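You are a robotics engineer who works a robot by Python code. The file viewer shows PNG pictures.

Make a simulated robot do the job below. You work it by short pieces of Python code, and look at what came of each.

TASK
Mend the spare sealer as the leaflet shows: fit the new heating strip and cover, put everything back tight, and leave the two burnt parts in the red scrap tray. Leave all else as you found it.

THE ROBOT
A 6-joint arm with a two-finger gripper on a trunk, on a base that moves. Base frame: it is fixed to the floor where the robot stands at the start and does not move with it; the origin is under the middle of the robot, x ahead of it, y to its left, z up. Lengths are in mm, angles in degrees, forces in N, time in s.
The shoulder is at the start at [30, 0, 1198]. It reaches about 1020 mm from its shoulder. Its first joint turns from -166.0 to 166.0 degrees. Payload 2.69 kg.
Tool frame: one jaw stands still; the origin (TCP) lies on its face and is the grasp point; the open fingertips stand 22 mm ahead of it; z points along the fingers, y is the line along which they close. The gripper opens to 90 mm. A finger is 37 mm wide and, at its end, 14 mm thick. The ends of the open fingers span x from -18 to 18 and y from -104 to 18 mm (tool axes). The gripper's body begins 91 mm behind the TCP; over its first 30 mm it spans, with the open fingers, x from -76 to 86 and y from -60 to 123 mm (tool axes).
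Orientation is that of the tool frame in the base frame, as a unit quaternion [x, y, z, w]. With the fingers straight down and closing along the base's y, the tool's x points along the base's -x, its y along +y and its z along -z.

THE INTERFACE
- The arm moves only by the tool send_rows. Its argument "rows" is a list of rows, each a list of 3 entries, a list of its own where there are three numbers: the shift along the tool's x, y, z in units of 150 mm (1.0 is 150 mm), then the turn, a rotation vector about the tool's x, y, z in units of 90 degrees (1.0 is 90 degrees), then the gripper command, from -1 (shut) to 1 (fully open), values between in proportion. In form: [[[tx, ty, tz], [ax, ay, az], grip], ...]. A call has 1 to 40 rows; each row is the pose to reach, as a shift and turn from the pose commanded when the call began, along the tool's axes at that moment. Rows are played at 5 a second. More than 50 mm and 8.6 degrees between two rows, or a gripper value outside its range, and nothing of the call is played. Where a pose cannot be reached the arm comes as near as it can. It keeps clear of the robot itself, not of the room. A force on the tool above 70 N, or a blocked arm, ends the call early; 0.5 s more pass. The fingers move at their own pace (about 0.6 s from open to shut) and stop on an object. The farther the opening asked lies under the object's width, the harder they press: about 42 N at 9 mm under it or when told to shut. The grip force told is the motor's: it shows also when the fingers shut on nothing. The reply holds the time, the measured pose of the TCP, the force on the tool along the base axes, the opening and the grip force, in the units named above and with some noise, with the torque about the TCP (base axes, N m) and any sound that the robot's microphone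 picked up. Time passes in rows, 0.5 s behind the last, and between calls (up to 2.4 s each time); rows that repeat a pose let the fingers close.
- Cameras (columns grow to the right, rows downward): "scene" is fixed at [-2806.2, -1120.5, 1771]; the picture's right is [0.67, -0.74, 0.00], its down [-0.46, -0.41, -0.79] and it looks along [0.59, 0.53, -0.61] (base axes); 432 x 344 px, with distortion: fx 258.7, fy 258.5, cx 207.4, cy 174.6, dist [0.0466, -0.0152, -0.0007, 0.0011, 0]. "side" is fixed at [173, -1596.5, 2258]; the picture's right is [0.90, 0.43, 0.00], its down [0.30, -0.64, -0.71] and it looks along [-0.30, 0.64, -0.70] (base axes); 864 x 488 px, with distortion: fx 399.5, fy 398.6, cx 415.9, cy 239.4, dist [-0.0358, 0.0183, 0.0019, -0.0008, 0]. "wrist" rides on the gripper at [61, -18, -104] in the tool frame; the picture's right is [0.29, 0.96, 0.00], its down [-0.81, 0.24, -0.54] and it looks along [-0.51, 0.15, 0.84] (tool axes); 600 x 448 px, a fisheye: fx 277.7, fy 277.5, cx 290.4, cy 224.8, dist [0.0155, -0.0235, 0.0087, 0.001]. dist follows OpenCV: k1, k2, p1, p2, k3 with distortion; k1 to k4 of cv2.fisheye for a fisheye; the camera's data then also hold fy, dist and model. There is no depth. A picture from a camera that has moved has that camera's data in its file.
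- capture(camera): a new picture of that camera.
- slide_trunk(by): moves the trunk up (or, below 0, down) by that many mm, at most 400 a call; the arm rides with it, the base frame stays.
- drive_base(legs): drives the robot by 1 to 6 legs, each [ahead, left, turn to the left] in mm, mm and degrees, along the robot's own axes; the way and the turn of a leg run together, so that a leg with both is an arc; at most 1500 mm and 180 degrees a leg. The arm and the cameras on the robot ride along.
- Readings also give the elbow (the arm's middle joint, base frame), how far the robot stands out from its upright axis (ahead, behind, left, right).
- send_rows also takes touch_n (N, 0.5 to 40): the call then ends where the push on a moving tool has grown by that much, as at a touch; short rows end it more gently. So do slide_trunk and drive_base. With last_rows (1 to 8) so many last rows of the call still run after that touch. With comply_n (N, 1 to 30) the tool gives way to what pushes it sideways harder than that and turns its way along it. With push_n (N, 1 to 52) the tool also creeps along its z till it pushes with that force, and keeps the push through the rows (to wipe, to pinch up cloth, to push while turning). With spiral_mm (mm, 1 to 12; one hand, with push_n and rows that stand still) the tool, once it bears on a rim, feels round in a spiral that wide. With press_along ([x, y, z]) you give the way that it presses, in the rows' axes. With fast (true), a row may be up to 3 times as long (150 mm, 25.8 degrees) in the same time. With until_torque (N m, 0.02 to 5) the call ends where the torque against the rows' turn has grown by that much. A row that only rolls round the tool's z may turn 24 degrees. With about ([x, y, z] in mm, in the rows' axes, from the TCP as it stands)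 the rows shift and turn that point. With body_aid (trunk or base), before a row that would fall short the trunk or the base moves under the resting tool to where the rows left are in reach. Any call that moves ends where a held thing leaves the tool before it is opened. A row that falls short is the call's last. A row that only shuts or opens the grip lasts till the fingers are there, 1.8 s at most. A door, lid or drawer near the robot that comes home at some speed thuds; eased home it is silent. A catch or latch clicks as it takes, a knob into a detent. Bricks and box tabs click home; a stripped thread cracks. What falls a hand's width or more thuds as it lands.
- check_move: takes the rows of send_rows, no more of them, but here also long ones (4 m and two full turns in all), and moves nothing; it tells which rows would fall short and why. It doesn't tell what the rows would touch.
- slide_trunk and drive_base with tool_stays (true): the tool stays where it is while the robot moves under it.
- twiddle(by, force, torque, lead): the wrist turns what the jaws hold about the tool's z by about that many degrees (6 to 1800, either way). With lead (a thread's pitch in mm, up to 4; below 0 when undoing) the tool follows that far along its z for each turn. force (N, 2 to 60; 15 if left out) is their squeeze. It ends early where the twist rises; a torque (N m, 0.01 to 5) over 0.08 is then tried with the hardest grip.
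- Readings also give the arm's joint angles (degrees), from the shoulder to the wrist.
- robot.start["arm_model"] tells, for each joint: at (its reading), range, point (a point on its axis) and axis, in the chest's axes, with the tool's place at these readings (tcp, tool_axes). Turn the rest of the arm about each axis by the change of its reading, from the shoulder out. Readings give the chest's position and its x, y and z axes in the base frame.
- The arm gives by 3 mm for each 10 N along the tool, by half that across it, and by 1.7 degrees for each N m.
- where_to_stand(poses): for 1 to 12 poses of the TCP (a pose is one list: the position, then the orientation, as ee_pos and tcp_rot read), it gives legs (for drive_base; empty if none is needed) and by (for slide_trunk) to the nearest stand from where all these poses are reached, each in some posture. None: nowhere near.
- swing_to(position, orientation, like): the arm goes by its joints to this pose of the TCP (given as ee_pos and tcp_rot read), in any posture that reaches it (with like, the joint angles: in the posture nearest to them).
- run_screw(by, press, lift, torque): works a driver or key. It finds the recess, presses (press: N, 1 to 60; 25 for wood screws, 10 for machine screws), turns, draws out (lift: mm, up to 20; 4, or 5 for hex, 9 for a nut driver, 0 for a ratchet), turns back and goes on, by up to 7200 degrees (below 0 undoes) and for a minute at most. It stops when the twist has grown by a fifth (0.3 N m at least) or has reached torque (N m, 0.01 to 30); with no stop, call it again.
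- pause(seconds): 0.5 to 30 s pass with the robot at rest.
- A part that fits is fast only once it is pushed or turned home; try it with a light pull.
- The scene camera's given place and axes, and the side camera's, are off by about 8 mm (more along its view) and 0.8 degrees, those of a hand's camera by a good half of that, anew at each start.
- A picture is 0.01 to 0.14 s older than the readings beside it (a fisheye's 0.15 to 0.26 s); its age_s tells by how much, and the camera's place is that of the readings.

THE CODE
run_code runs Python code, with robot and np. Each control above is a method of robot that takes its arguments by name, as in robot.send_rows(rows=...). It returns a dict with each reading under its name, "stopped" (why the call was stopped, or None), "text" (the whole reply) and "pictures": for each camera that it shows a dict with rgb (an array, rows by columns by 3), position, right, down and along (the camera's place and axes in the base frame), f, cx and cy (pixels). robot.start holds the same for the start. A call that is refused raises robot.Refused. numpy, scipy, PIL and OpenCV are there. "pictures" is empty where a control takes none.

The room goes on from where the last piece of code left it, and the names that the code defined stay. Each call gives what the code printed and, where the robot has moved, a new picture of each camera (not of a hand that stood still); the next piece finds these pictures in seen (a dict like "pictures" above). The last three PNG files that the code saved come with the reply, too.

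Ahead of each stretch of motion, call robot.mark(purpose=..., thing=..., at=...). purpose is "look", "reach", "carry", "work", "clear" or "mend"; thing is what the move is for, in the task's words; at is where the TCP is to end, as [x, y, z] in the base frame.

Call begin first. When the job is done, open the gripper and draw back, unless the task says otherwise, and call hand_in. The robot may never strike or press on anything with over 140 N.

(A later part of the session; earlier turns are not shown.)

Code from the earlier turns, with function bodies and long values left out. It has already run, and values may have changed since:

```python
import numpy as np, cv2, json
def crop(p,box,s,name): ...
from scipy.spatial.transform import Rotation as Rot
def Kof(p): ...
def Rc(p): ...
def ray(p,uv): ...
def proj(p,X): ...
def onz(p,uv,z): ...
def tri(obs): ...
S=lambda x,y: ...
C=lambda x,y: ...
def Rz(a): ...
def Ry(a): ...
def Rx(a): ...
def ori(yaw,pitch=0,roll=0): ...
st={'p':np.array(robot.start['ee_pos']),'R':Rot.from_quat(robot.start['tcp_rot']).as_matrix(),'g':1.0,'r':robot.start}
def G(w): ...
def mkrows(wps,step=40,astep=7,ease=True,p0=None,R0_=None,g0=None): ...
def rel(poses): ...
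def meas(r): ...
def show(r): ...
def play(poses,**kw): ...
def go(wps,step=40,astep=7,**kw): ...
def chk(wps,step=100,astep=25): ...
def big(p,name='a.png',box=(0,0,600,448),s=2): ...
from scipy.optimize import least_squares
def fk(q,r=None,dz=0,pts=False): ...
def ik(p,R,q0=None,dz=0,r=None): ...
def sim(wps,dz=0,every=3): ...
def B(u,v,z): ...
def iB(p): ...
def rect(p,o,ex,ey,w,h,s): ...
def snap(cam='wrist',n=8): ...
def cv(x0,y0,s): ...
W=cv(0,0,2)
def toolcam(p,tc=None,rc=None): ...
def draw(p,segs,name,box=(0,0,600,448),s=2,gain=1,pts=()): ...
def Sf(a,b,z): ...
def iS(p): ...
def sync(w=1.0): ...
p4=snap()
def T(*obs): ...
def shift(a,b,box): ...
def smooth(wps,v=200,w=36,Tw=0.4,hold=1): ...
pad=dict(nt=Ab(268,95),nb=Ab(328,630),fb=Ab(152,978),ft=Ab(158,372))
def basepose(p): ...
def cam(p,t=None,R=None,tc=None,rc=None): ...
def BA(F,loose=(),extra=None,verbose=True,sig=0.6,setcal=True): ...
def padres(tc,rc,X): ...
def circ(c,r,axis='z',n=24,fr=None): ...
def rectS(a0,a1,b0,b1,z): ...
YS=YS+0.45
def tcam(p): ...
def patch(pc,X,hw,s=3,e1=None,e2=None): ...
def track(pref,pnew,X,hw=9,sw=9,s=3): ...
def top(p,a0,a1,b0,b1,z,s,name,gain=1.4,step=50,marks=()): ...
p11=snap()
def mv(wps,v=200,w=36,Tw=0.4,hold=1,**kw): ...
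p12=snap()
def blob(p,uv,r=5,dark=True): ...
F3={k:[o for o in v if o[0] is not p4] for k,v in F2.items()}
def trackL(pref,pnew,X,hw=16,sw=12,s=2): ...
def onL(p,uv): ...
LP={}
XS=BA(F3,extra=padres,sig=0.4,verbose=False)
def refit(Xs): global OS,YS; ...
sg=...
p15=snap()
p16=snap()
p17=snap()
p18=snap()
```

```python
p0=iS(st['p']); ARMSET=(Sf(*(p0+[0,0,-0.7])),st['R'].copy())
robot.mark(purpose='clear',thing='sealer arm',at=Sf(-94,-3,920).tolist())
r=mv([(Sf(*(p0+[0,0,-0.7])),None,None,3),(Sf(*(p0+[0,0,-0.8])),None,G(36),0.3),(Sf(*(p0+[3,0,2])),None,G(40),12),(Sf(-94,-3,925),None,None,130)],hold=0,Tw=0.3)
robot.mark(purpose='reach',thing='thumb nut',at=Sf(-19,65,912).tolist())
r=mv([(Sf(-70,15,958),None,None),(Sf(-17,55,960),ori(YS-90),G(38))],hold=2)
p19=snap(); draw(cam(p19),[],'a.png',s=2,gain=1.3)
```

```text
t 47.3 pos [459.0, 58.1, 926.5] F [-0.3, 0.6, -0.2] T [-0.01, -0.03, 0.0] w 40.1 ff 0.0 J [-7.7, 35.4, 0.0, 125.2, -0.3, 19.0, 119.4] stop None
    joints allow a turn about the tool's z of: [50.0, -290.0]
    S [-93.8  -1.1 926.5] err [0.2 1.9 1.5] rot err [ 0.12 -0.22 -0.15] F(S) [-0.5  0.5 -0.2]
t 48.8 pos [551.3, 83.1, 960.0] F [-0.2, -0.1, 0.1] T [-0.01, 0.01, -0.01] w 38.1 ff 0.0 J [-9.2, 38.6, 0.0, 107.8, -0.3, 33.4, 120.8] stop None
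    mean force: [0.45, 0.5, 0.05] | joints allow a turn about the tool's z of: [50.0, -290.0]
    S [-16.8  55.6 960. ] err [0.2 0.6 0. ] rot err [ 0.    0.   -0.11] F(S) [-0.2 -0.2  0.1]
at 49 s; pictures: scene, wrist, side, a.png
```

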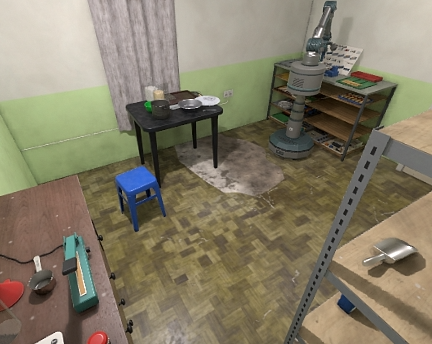

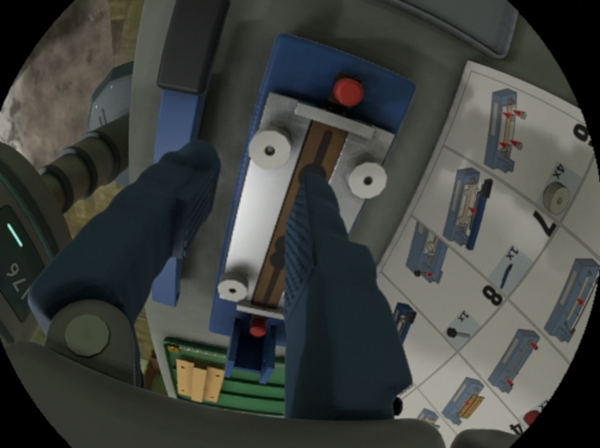

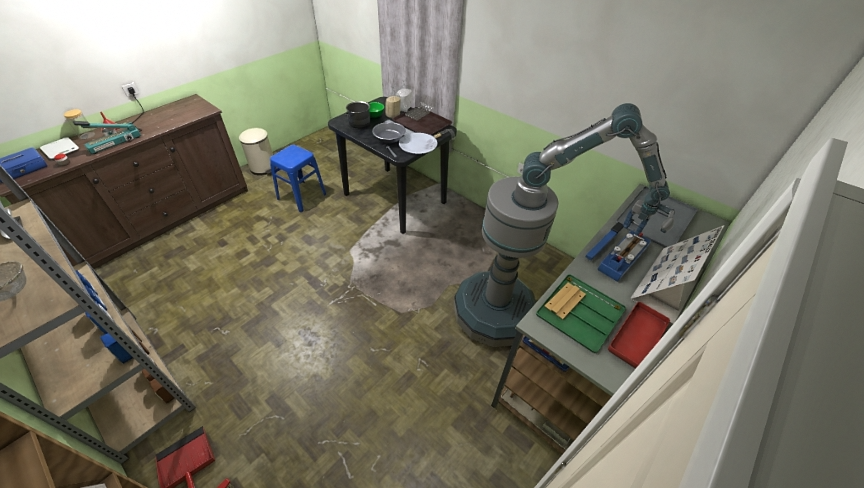

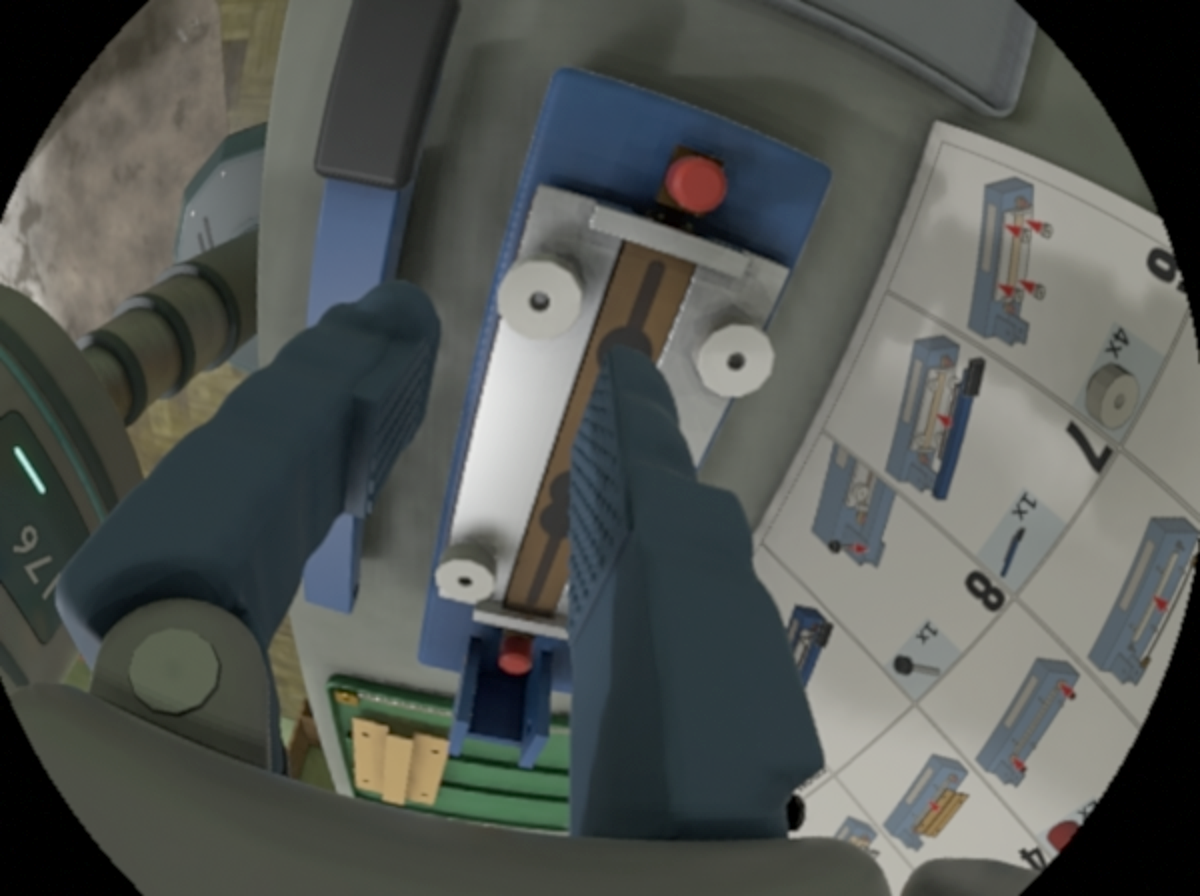

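```python
def fitpose(p,obs,sp=0.8,sr=0.1,sig=0.4,leaf=True,verbose=True):
    p.pop('fit',None); t0,R0_=basepose(p); obs=list(obs); n0=len(obs)
    if leaf:
        for k,v in LP.items():
            if k not in XS: continue
            uv0=proj(cam(p),XS[k])
            if not(5<uv0[0]<595 and 5<uv0[1]<440): continue
            u,sc=trackL(F3[k][0][0],p,XS[k],sw=7)
            if sc>0.92: obs.append((XS[k],u))
    if not obs: return
    X=np.array([o[0] for o in obs]);U=np.array([o[1] for o in obs])
    def un(x): return t0+x[:3],Rot.from_rotvec(np.radians(x[3:])).as_matrix()@R0_
    f=lambda x:np.r_[x[:3]/sp,x[3:]/sr,((proj(cam(p,*un(x)),X).reshape(-1,2)-U)/sig).ravel()]
    s=least_squares(f,np.zeros(6),loss='soft_l1',f_scale=2); p['fit']=un(s.x)
    if verbose: print('fit tcp',iS(p['fit'][0]).round(1),'d',(s.x[:3]@Rz(YS)).round(1),s.x[3:].round(2),'res',np.linalg.norm(s.fun[6:].reshape(-1,2),axis=1)[:n0].round(1)*sig,'leaf',len(obs)-n0,round(float(np.abs(s.fun[6+2*n0:]).mean()*sig),2) if len(obs)>n0 else '')
    return p['fit']
def nutobs(p,ks,r=6): return [(XS[k],blob(p,proj(cam(p),XS[k]),r)) for k in ks]
fitpose(p19,nutobs(p19,['nNL','nFL'],7)+nutobs(p19,['nNR'],5))
fitpose(p17,nutobs(p17,['nNL'],8)+nutobs(p17,['nFL'],6))
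fitpose(p18,nutobs(p18,['nNL'],8))
fitpose(p15,nutobs(p15,['nNL','nFL'],8))
fitpose(p4,nutobs(p4,['nNL','nNR'],6),sp=5,sr=.5)
draw(cam(p19),[],'a.png',(240,50,420,210),6,1.4);draw(cam(p17),[],'b.png',(440,40,600,240),5,1.2);draw(cam(p19),[],'c.png',(200,260,300,390),8,1.5)
```

```text
fit tcp [-16.6  56.7 960.6] d [-0.2  0.8  0.4] [-0.07  0.08  0.11] res [0.36 0.04 0.68] leaf 8 0.1
fit tcp [-95.9  -2.3 867.3] d [1.6 0.6 0.3] [ 0.03  0.1  -0.1 ] res [0.64 0.68] leaf 5 0.08
fit tcp [-96.1  -1.5 855.2] d [1.  1.  0.3] [ 0.14  0.09 -0.07] res [0.32] leaf 5 0.1
fit tcp [ 14.9  -2.8 920.4] d [0.6 0.3 0.4] [-0.11 -0.04 -0.01] res [0.2  0.16] leaf 6 0.19
fit tcp [-33.6  12.6 999.6] d [2.6 2.4 1.5] [ 0.04 -0.41 -0.14] res [0.36 0.32] leaf 5 0.05
at 49 s; pictures: a.png, b.png, c.png
```

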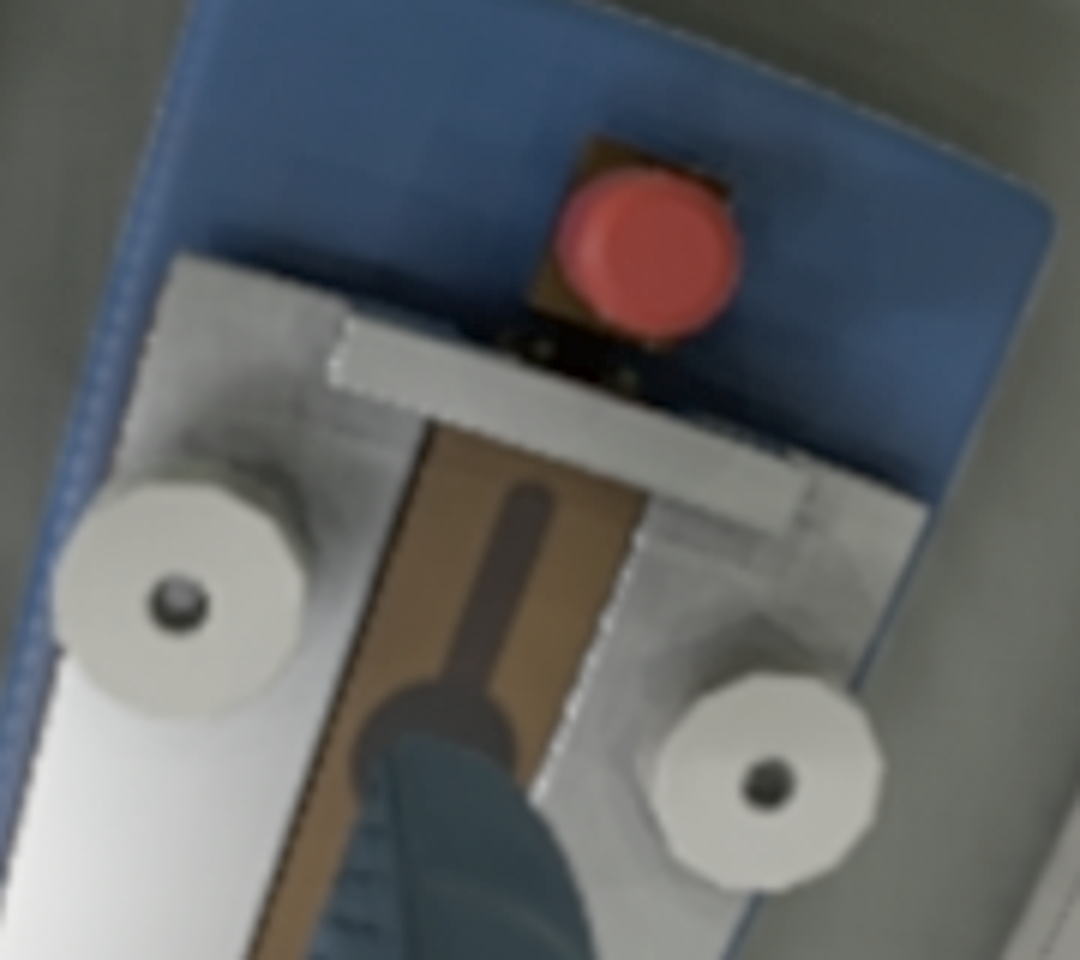

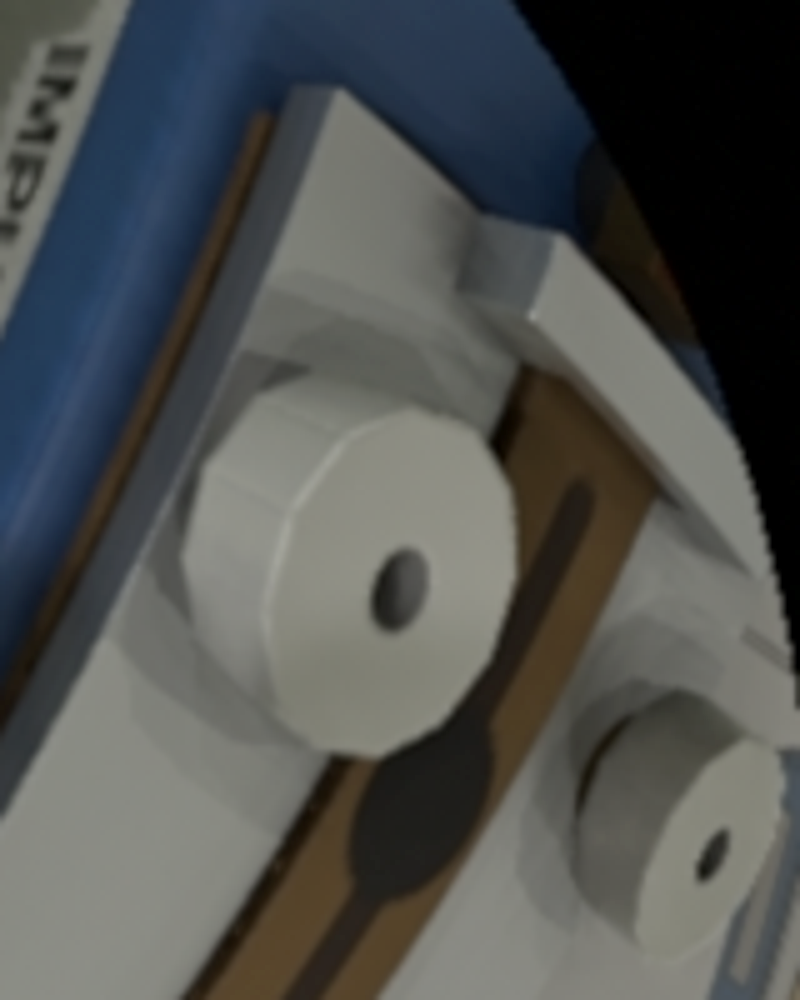

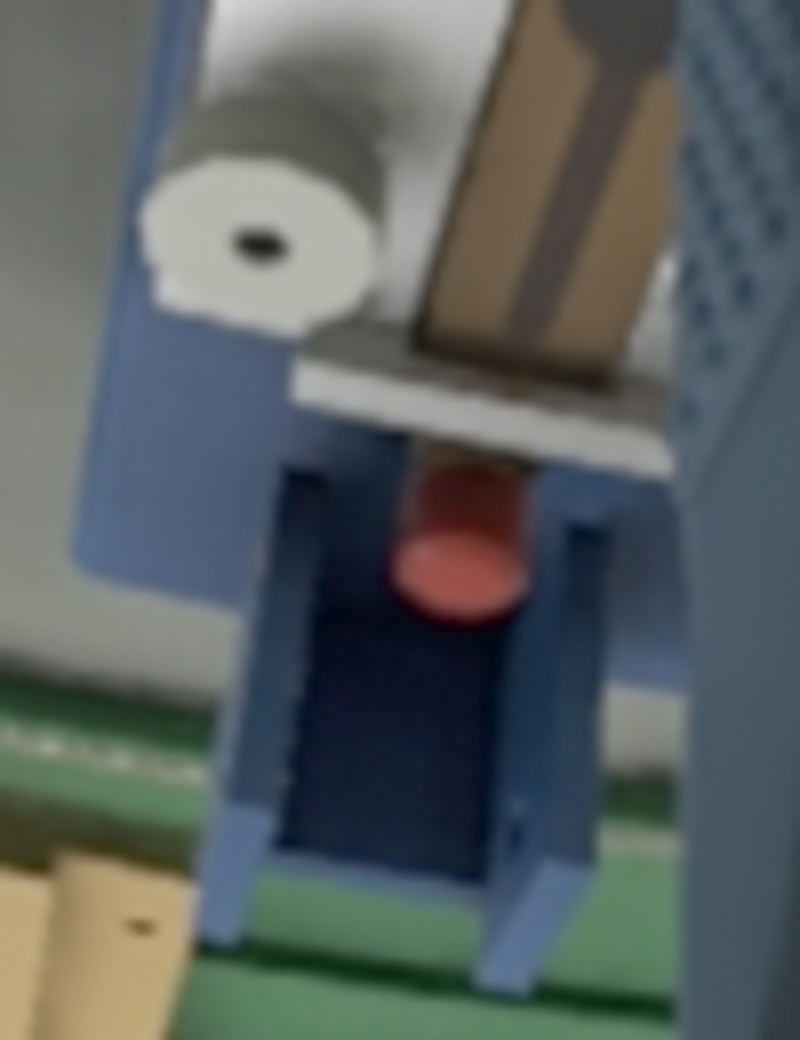

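```python
Aa=cv(240,50,6);Ab2=cv(440,40,5);Ac=cv(200,260,8);c19=cam(p19);c17=cam(p17)
for nm,a,b in [('frame top corner',(182,250),(338,87)),('bridge top out',(350,313),(560,231)),('bridge top in',(328,382),(530,317)),('ridge burn end',(537,484),(585,478)),('bridge far in',(780,540),(755,575))]:
    print(nm,end=' ');T((c19,Aa(*a)),(c17,Ab2(*b)))
def online(c,uv,a=None,b=None,z=None):
    o=iS(c['position']);d=ray(c,uv)@Rz(YS)
    i,v=(0,a) if a is not None else (1,b) if b is not None else (2,z)
    return (o+d*(v-o[i])/d[i]).round(1)
print('frame bottom',online(c17,Ab2(293,88),a=-45),'cover corner',online(c17,Ab2(255,113),a=-45),online(c17,Ab2(272,113),a=-45))
print('bridge base',online(c17,Ab2(480,213),a=-24))
print('nut bottom',online(c17,Ab2(185,560),a=-47))
print('capL',[online(c19,Aa(664,256),z=z) for z in (895,900,905)],'capR',[online(c19,Ac(458,578),z=z) for z in (895,900,905)])
print('capL p11',[online(cam(p11),W(33,640),z=z) for z in (895,900,905)])
print('lug',[online(c19,Aa(*uv),z=885) for uv in [(590,135),(730,185),(525,305)]])
print('ridge',[online(c19,Aa(*uv),z=887) for uv in [(432,425),(648,497),(262,945)]])
print('bridgeR',[online(c19,Ac(*uv),z=893) for uv in [(296,362),(292,403),(670,440),(668,478)]])
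print('saddle',[online(c19,Ac(*uv),b=-168) for uv in [(272,850),(490,888)]],[online(c19,Ac(*uv),z=874) for uv in [(315,610),(500,630)]])
```

```text
frame top corner [-44.3  98.5 884.2] [0.  0.2] [-0.  -0.3]
bridge top out [-25.9  98.4 894.5] [-0.  -0.1] [0.  0.1]
bridge top in [-25.8  90.7 894.5] [0.  0.1] [-0.  -0.2]
ridge burn end [ -0.2  85.8 886.7] [-0.  -0.3] [-0.   0.4]
bridge far in [ 25.6  90.7 893.9] [-0.  -0.7] [-0.  1.]
frame bottom [-45.   97.5 879.8] cover corner [-45.   94.7 876.1] [-45.   94.9 878.3]
bridge base [-24.   99.  883.3]
nut bottom [-47.   58.  892.4]
capL [array([  2.2, 114.7, 895. ]), array([  1.1, 114.8, 900. ]), array([ -0.1, 114.9, 905. ])] capR [array([   2.2, -127. ,  895. ]), array([   1. , -119.9,  900. ]), array([  -0.1, -112.8,  905. ])]
capL p11 [array([ 14. , 100.2, 895. ]), array([  3.9, 109.2, 900. ]), array([ -6.2, 118.3, 905. ])]
lug [array([ -7.5, 124.1, 885. ]), array([  8.5, 124.5, 885. ]), array([ -7.8, 104. , 885. ])]
ridge [array([-13.2,  88.4, 887. ]), array([ 12.1,  88.5, 887. ]), array([-12.2,  20.9, 887. ])]
bridgeR [array([-25.8, -92. , 893. ]), array([ -25., -100.,  893.]), array([ 21.1, -91.7, 893. ]), array([ 23.1, -99.3, 893. ])]
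saddle [array([ -13.6, -168. ,  919.9]), array([  17.5, -168. ,  919.5])] [array([ -11.9, -173.6,  874. ]), array([  16.1, -168.8,  874. ])]
at 49 s; pictures: none, as the robot has not moved
```

```python
tc=tcam(p12); Az=cv(170,130,5)
def tl(uv,x=None,y=None,z=None):
    d=ray(tc,uv);o=tc['position'];i,v=(0,x) if x is not None else (1,y) if y is not None else (2,z)
    return (o+d*(v-o[i])/d[i]).round(1)
for hw in (12,13,14,15,16):
    print(hw,'near base',tl(Az(236,412),x=hw),'far base',tl(Az(190,692),x=-hw),'near tip',tl(Az(388,255),x=hw))
for k,uv in pad.items(): print(k,tl(uv,y=0))
print('tip ball',[tl(Az(330,105),x=x) for x in (0,5,10,14)],[tl(Az(437,220),x=x) for x in (0,5,10,14)])
print('fixed tip',[tl(Az(695,215),y=y) for y in (1,2,3)],[tl(Az(800,280),x=x) for x in (10,14,18)],[tl(Az(850,420),x=x) for x in (14,18)],[tl(Az(890,550),x=x) for x in (14,18)],[tl(W(822,765),x=x) for x in (18,)],[tl(W(735,495),x=x) for x in (18,)])
draw(tc,[[(14,-20,22),(-14,-20,22)],[(14,0,22),(-14,0,22)],[(14,-20,12),(-14,-20,12)]],'a.png',(180,135,350,290),6,1.8)
```

```text
12 near base [ 12.  -30.3 -29.5] far base [-12.  -29.9 -31.3] near tip [ 12.  -24.    0.1]
13 near base [ 13.  -30.1 -31. ] far base [-13.  -30.  -30.3] near tip [ 13.  -23.9  -2.1]
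14 near base [ 14.  -29.9 -32.6] far base [-14.  -30.2 -29.3] near tip [ 14.  -23.8  -4.2]
15 near base [ 15.  -29.7 -34.1] far base [-15.  -30.3 -28.3] near tip [ 15.  -23.8  -6.4]
16 near base [ 16.  -29.5 -35.7] far base [-16.  -30.4 -27.2] near tip [ 16.  -23.7  -8.5]
nt [17.4  0.  10.2]
nb [ 17.3   0.  -50.8]
fb [-10.1   0.  -50.2]
ft [-11.4   0.   14.6]
tip ball [array([  0. , -38.4,  66.2]), array([  5. , -37. ,  52.2]), array([ 10. , -35.6,  38.2]), array([ 14. , -34.4,  27. ])] [array([  0. , -20.8,  38.2]), array([  5. , -20.8,  26.5]), array([ 10. , -20.8,  14.8]), array([ 14. , -20.8,   5.4])]
fixed tip [array([20.1,  1. ,  7.9]), array([18.2,  2. , 13.2]), array([16.3,  3. , 18.5])] [array([10. , 17.4, 26. ]), array([14. , 14.5, 15.7]), array([18. , 11.5,  5.5])] [array([ 14. ,  15.3, -10.8]), array([ 18. ,  12.3, -18.8])] [array([ 14. ,  15.5, -28.7]), array([ 18. ,  12.4, -35.3])] [array([ 18. ,  19.4, -84.2])] [array([ 18. ,  19.3, -36.8])]
at 49 s; pictures: a.png
```

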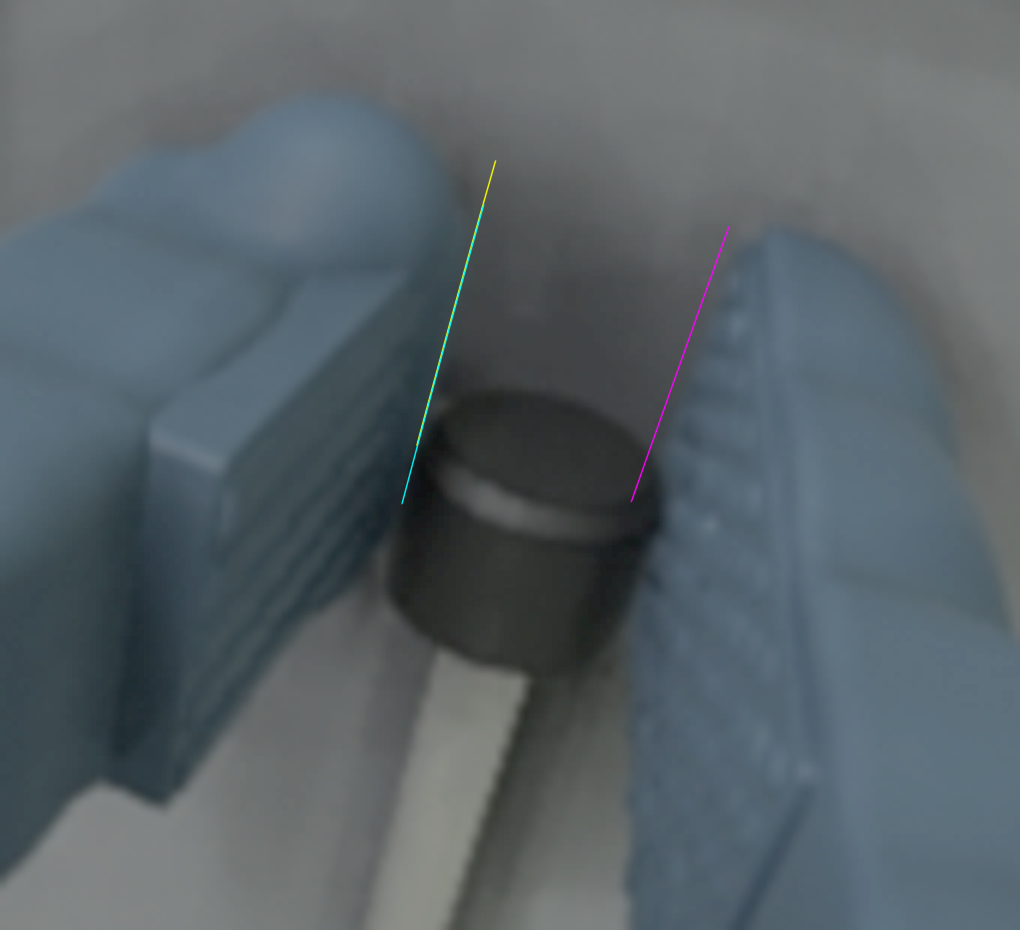

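```python
def at(a,b,z,yaw,off):
    R=ori(YS+yaw); return Sf(a,b,z)+R[:,1]*off
st['p']=p19['fit'][0].copy()*.7+st['p']*.3
robot.mark(purpose='reach',thing='thumb nut',at=at(34,65,911,-95,13).tolist())
y=-95
r=mv([(at(34,65,936,y,16.5),ori(YS+y),G(36)),(at(34,65,911,y,16),None,None,45),(at(34,65,911,y,13.2),None,G(29),10),(None,None,G(21))],v=120,hold=3)
p20=snap(); draw(cam(p20),[circ((34,65,901),13)],'a.png',(170,100,370,300),5,1.5)
```

```text
t 51.8 pos [615.3, 67.1, 915.5] F [1.8, -1.6, 12.1] T [0.17, 0.27, 0.03] w 22.3 ff 0.1 J [-6.4, 48.8, 0.0, 95.1, 0.1, 35.7, 122.7] stop None
    mean force: [-0.69, -0.33, 9.93] | joints allow a turn about the tool's z of: [50.0, -290.0]
    S [ 48.6  63.9 915.5] err [1.5 0.1 4.5] rot err [ 0.11 -0.23 -0.06] F(S) [ 2.3 -0.8 12.1]
at 52 s; pictures: scene, wrist, side, a.png
```

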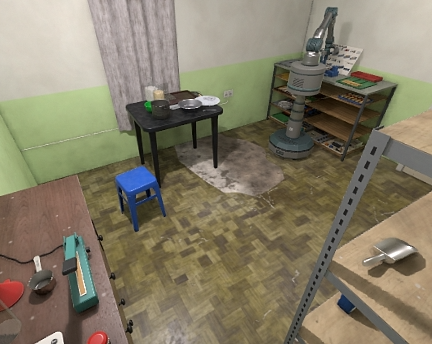

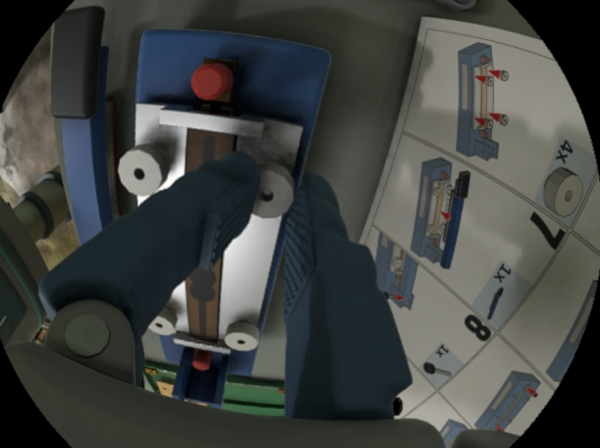

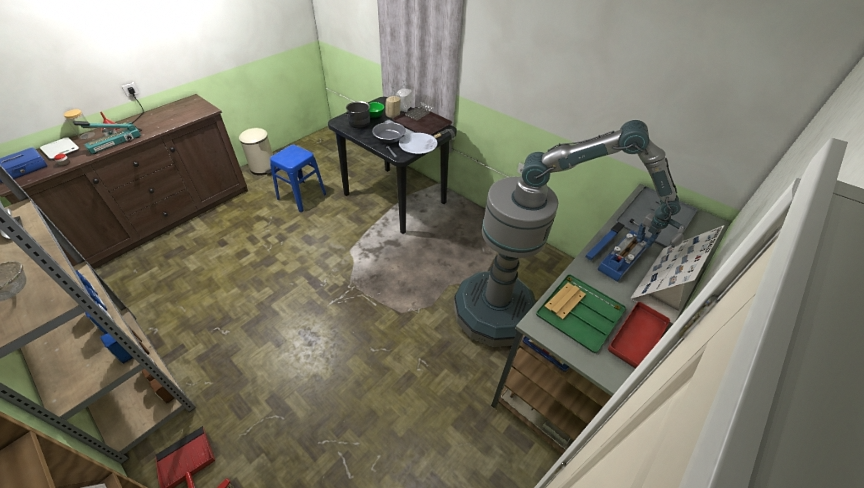

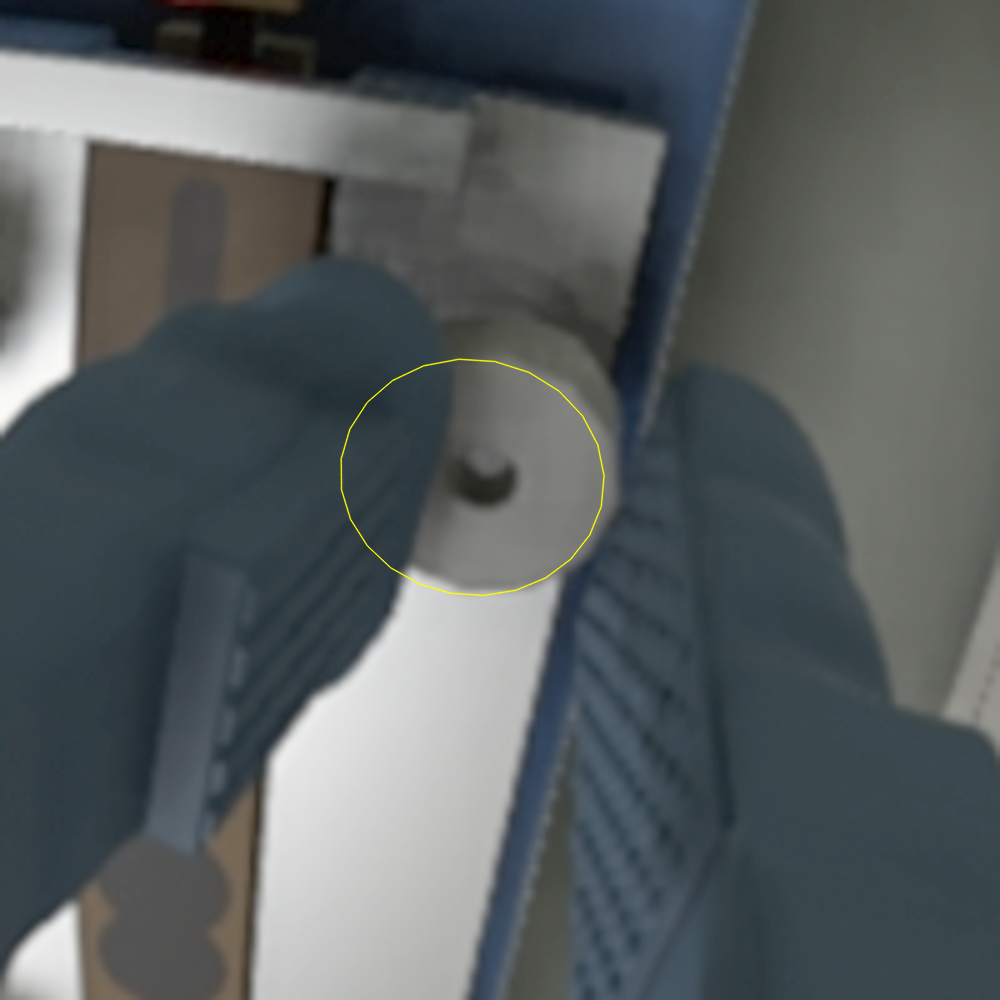

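```python
fitpose(p20,nutobs(p20,['nNL','nFL'],8)+nutobs(p20,['nFR'],5))
# moving pad corners (x=+-12.8) at several openings
obs={90.3:[cv(20,100,5)(407,447),cv(20,100,5)(432,735),cv(20,100,5)(420,268)],54.8:[cv(100,110,5)(305,425),cv(100,110,5)(300,708),cv(100,110,5)(400,255)],40.6:[cv(120,120,5)(323,400),cv(120,120,5)(298,686),cv(120,120,5)(432,232)],29.6:[cv(170,110,5)(158,482),cv(170,110,5)(120,765),cv(170,110,5)(295,322)],20.1:[Az(236,412),Az(190,692),Az(388,255)],22.3:[cv(170,100,5)(240,572),cv(170,100,5)(197,853),cv(170,100,5)(400,420)]}
pts=[]
for w_,(a,b,c) in obs.items():
    A_,B_,C_=tl(a,x=12.8),tl(b,x=-12.8),tl(c,x=12.8); m=(A_+B_)/2; pts.append(m[1:])
    print(w_,A_,B_,C_,'tilt',round(np.degrees(np.arctan2(C_[1]-A_[1],C_[2]-A_[2])),1))
pts=np.array(pts); s=least_squares(lambda x:np.linalg.norm(pts-x[:2],axis=1)-x[2],[-47,-65,40]);print(s.x,s.fun)
print('pivot',[tl((87.5,335),x=x) for x in (15,20,25,30)])
draw(cam(p20),[],'a.png',(100,100,350,320),4.5,2.0)
```

```text
fit tcp [ 47.6  63.7 915.1] d [-0.9 -0.3 -0.4] [-0.06  0.4   0.09] res [0.96 1.68 0.48] leaf 6 0.1
90.3 [ 12.8 -71.1 -35.3] [-12.8 -71.4 -34.9] [ 12.8 -87.7  -9.1] tilt -32.4
54.8 [ 12.8 -50.6 -29.2] [-12.8 -50.3 -28.6] [ 12.8 -54.7   1. ] tilt -7.7
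40.6 [ 12.8 -42.2 -28.5] [-12.8 -42.  -28.6] [ 12.8 -42.9   2.2] tilt -1.3
29.6 [ 12.8 -35.8 -29.6] [-12.8 -35.8 -29.6] [ 12.8 -32.3  -0. ] tilt 6.7
20.1 [ 12.8 -30.2 -30.7] [-12.8 -30.  -30.5] [ 12.8 -23.9  -1.7] tilt 12.3
22.3 [ 12.8 -29.6 -31.8] [-12.8 -29.2 -31.5] [ 12.8 -22.6  -3.9] tilt 14.1
[-45.91 -80.76  52.2 ] [ 0.02 -0.14  0.15 -0.05  0.4  -0.39]
pivot [array([ 15. , -44.6, -85.3]), array([ 20. , -42. , -87.6]), array([ 25. , -39.5, -89.9]), array([ 30. , -36.9, -92.1])]
at 52 s; pictures: a.png
```

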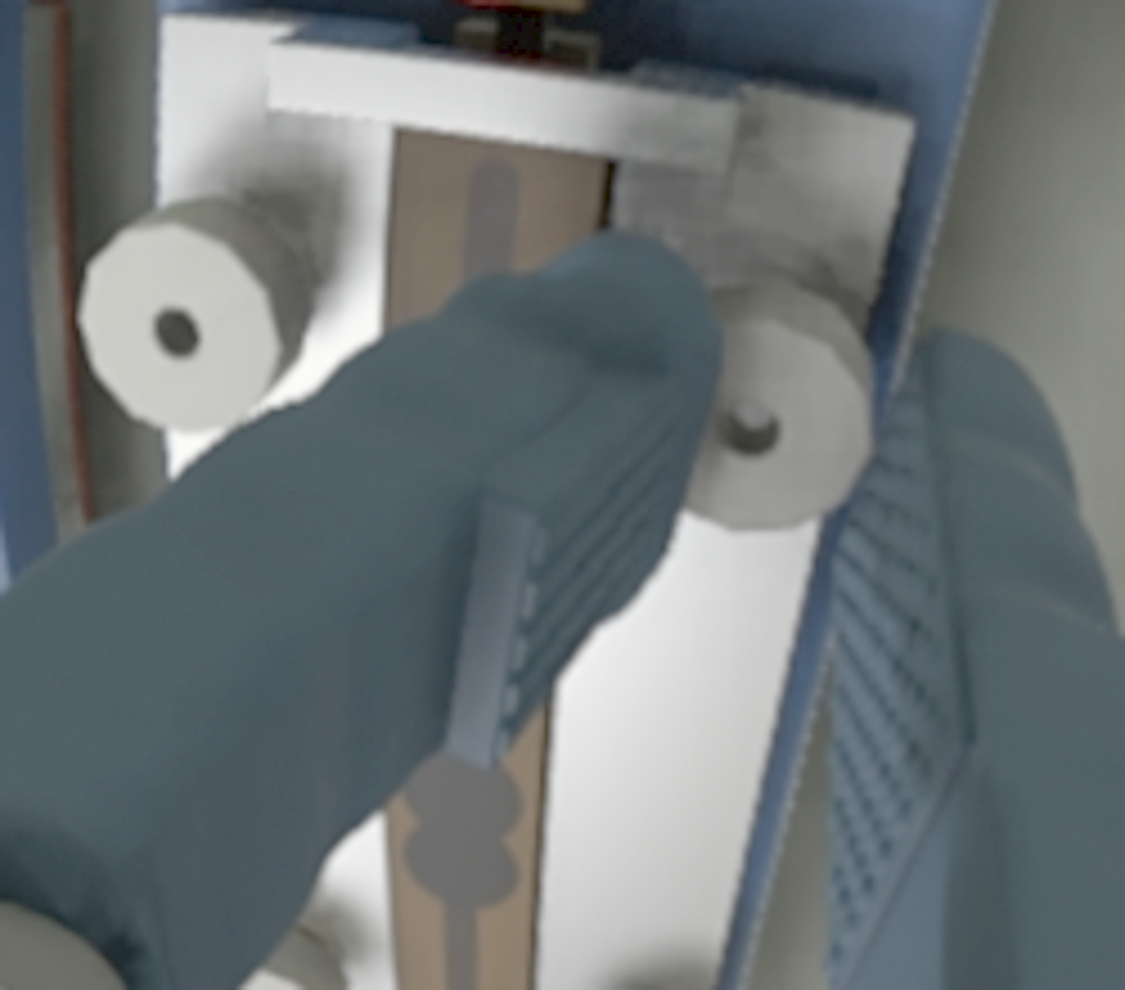

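```python
robot.mark(purpose='mend',thing='thumb nut',at=at(34,65,905.5,-95,13).tolist())
r=mv([(at(34,65,915.5,y,13.2),None,None,20),(at(34,65,916,y,15),None,G(36),5),(at(34,65,914,y,15.5),None,G(36),6)],hold=0,Tw=0.2)
r=mv([(at(34,65,905.5,y,15.5),None,None)],v=15,touch_n=4,hold=2)
p21=snap(); fitpose(p21,nutobs(p21,['nNL','nFL'],8)+nutobs(p21,['nFR'],5)); draw(cam(p21),[circ((34,65,901),13)],'a.png',(170,100,370,300),5,1.8)
```

```text
t 53.3 pos [615.1, 64.8, 914.6] F [-0.7, -0.1, -0.1] T [0.02, -0.01, 0.0] w 35.4 ff 0.1 J [-6.3, 48.9, 0.0, 95.1, 0.1, 35.7, 122.6] stop None
    joints allow a turn about the tool's z of: [50.0, -290.0]
    S [ 49.3  61.7 914.6] err [-0.2 -1.9  0.6] rot err [ 0.  0. -0.] F(S) [-0.6 -0.3 -0.1]
t 55.0 pos [614.4, 66.0, 905.1] F [-0.3, 0.4, -0.4] T [0.01, -0.01, 0.01] w 35.4 ff 0.0 J [-6.4, 49.8, 0.0, 95.1, 0.1, 34.9, 122.6] stop None
    mean force: [0.17, -0.12, 0.18] | joints allow a turn about the tool's z of: [50.0, -290.0]
    S [ 48.2  62.6 905.1] err [-1.3 -1.1 -0.4] rot err [ 0.  0. -0.] F(S) [-0.4  0.3 -0.4]
fit tcp [ 49.5  62.4 906.1] d [ 0.9 -0.3  0.7] [-0.03  0.07  0.07] res [0.56 0.4  0.36] leaf 5 0.14
at 55 s; pictures: scene, wrist, side, a.png
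```

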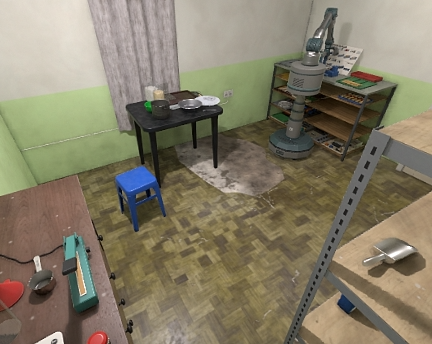

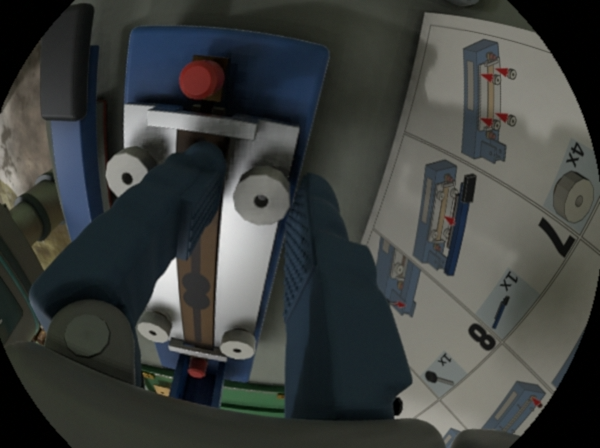

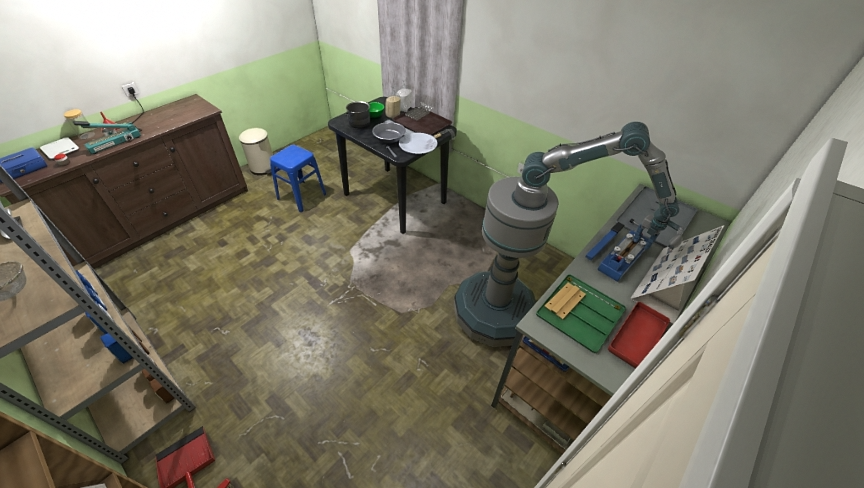

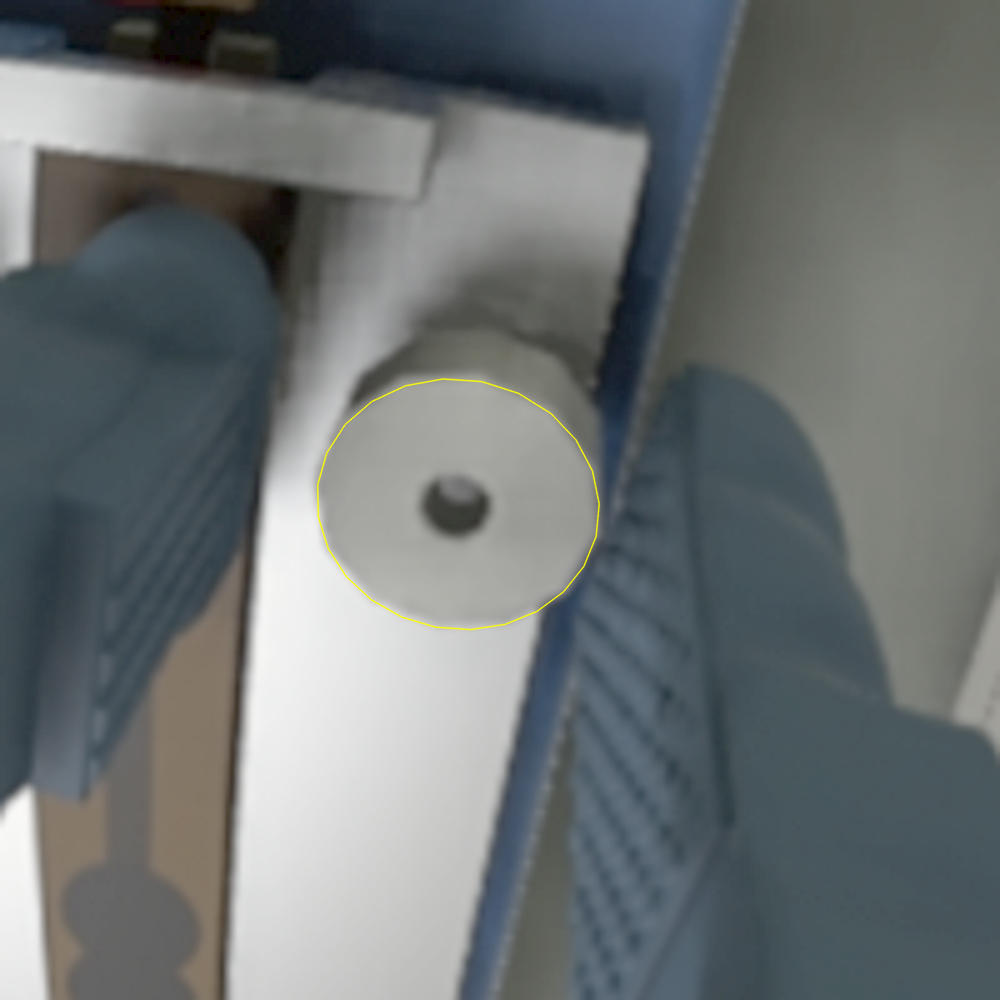

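```python
def trust(p,w=0.7): st['p']=st['p']+(p['fit'][0]-st['p'])*w
trust(p21,0.8)
r=mv([(at(34,65,905.5,y,13.0),None,G(29),10),(None,None,G(21))],hold=4)
p22=snap(); draw(cam(p22),[circ((34,65,901),13)],'a.png',(170,100,370,300),5,1.8)
```

```text
t 57.2 pos [612.7, 66.8, 904.6] F [-0.5, -0.7, 0.5] T [-0.03, -0.1, -0.03] w 25.7 ff 23.2 J [-6.7, 49.7, 0.0, 95.4, -0.1, 34.6, 123.2] stop None
    mean force: [-0.49, -0.23, -0.04] | joints allow a turn about the tool's z of: [50.0, -290.0]
    S [ 46.3  62.7 904.6] err [-0.7 -1.2 -0.9] rot err [-0.07 -0.09 -0.16] F(S) [-0.2 -0.8  0.5]
at 57 s; pictures: scene, wrist, side, a.png
```

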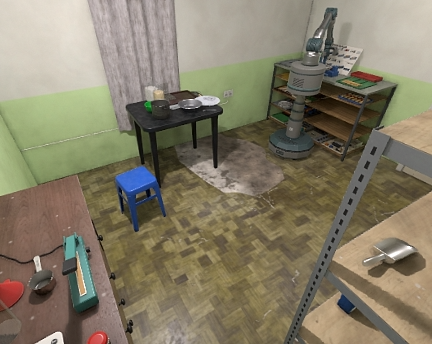

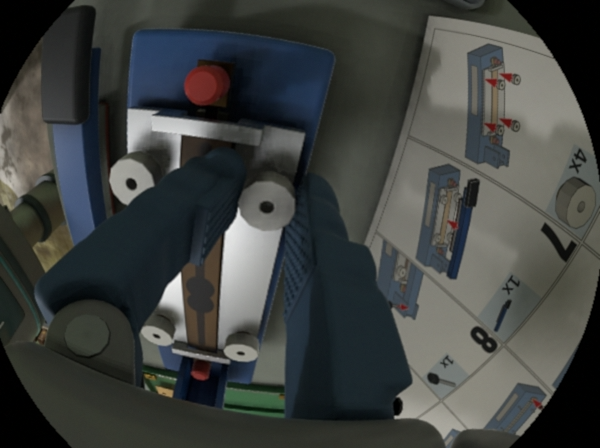

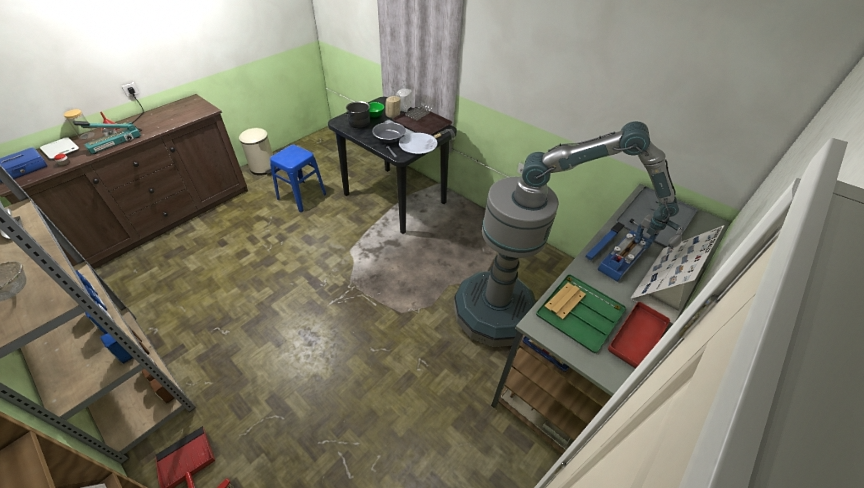

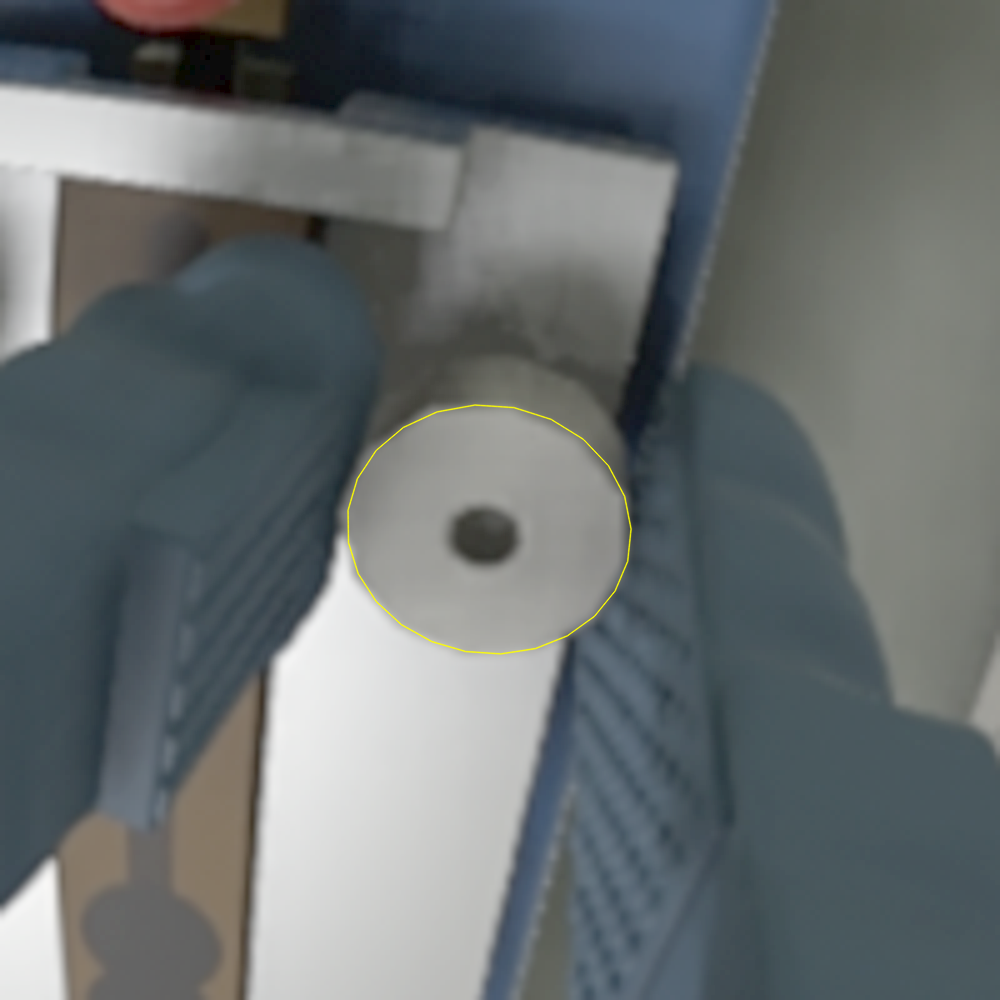

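```python
def yawof(R): return (np.degrees(np.arctan2(-R[0,1],R[1,1]))-YS+180)%360-180
def tw(**kw):
    r=robot.twiddle(**kw); st['r']=r; show(r); pm,Rm=meas(r)
    print('    yaw',round(yawof(Rm),1),'TCP',iS(pm).round(1),'centre',iS(pm-Rm[:,1]*r['grip_width']/2).round(1),'F(S)',(np.array(r['force'])@Rz(YS)).round(1))
    st['p']=pm; st['R']=ori(YS+yawof(Rm)); st['g']=G(r['grip_width']); return r
robot.mark(purpose='work',thing='thumb nut',at=at(34,65,905.5,-35,13).tolist())
r=tw(by=-60,force=25,torque=0.5,lead=-0.8)
p23=snap(); draw(cam(p23),[circ((34,65,901),13)],'a.png',(170,100,370,300),5,1.8)
```

```text
t 68.1 pos [613.4, 69.2, 905.0] F [3.5, -1.0, 0.6] T [0.04, -0.01, -0.01] w 39.9 ff 0.1 J [-7.1, 49.2, 0.0, 96.4, -1.5, 32.7, 108.7] stop the twist at the wrist rose to the torque asked for
    mean force: [2.03, -1.18, 0.44] | fingers rolled: -11.0 | strokes: 2 | stopped: the twist at the wrist rose to the torque asked for
    yaw -79.1 TCP [ 46.1  65.2 905. ] centre [ 26.5  61.4 904.5] F(S) [3.6 0.3 0.6]
at 68 s; pictures: scene, wrist, side, a.png
```

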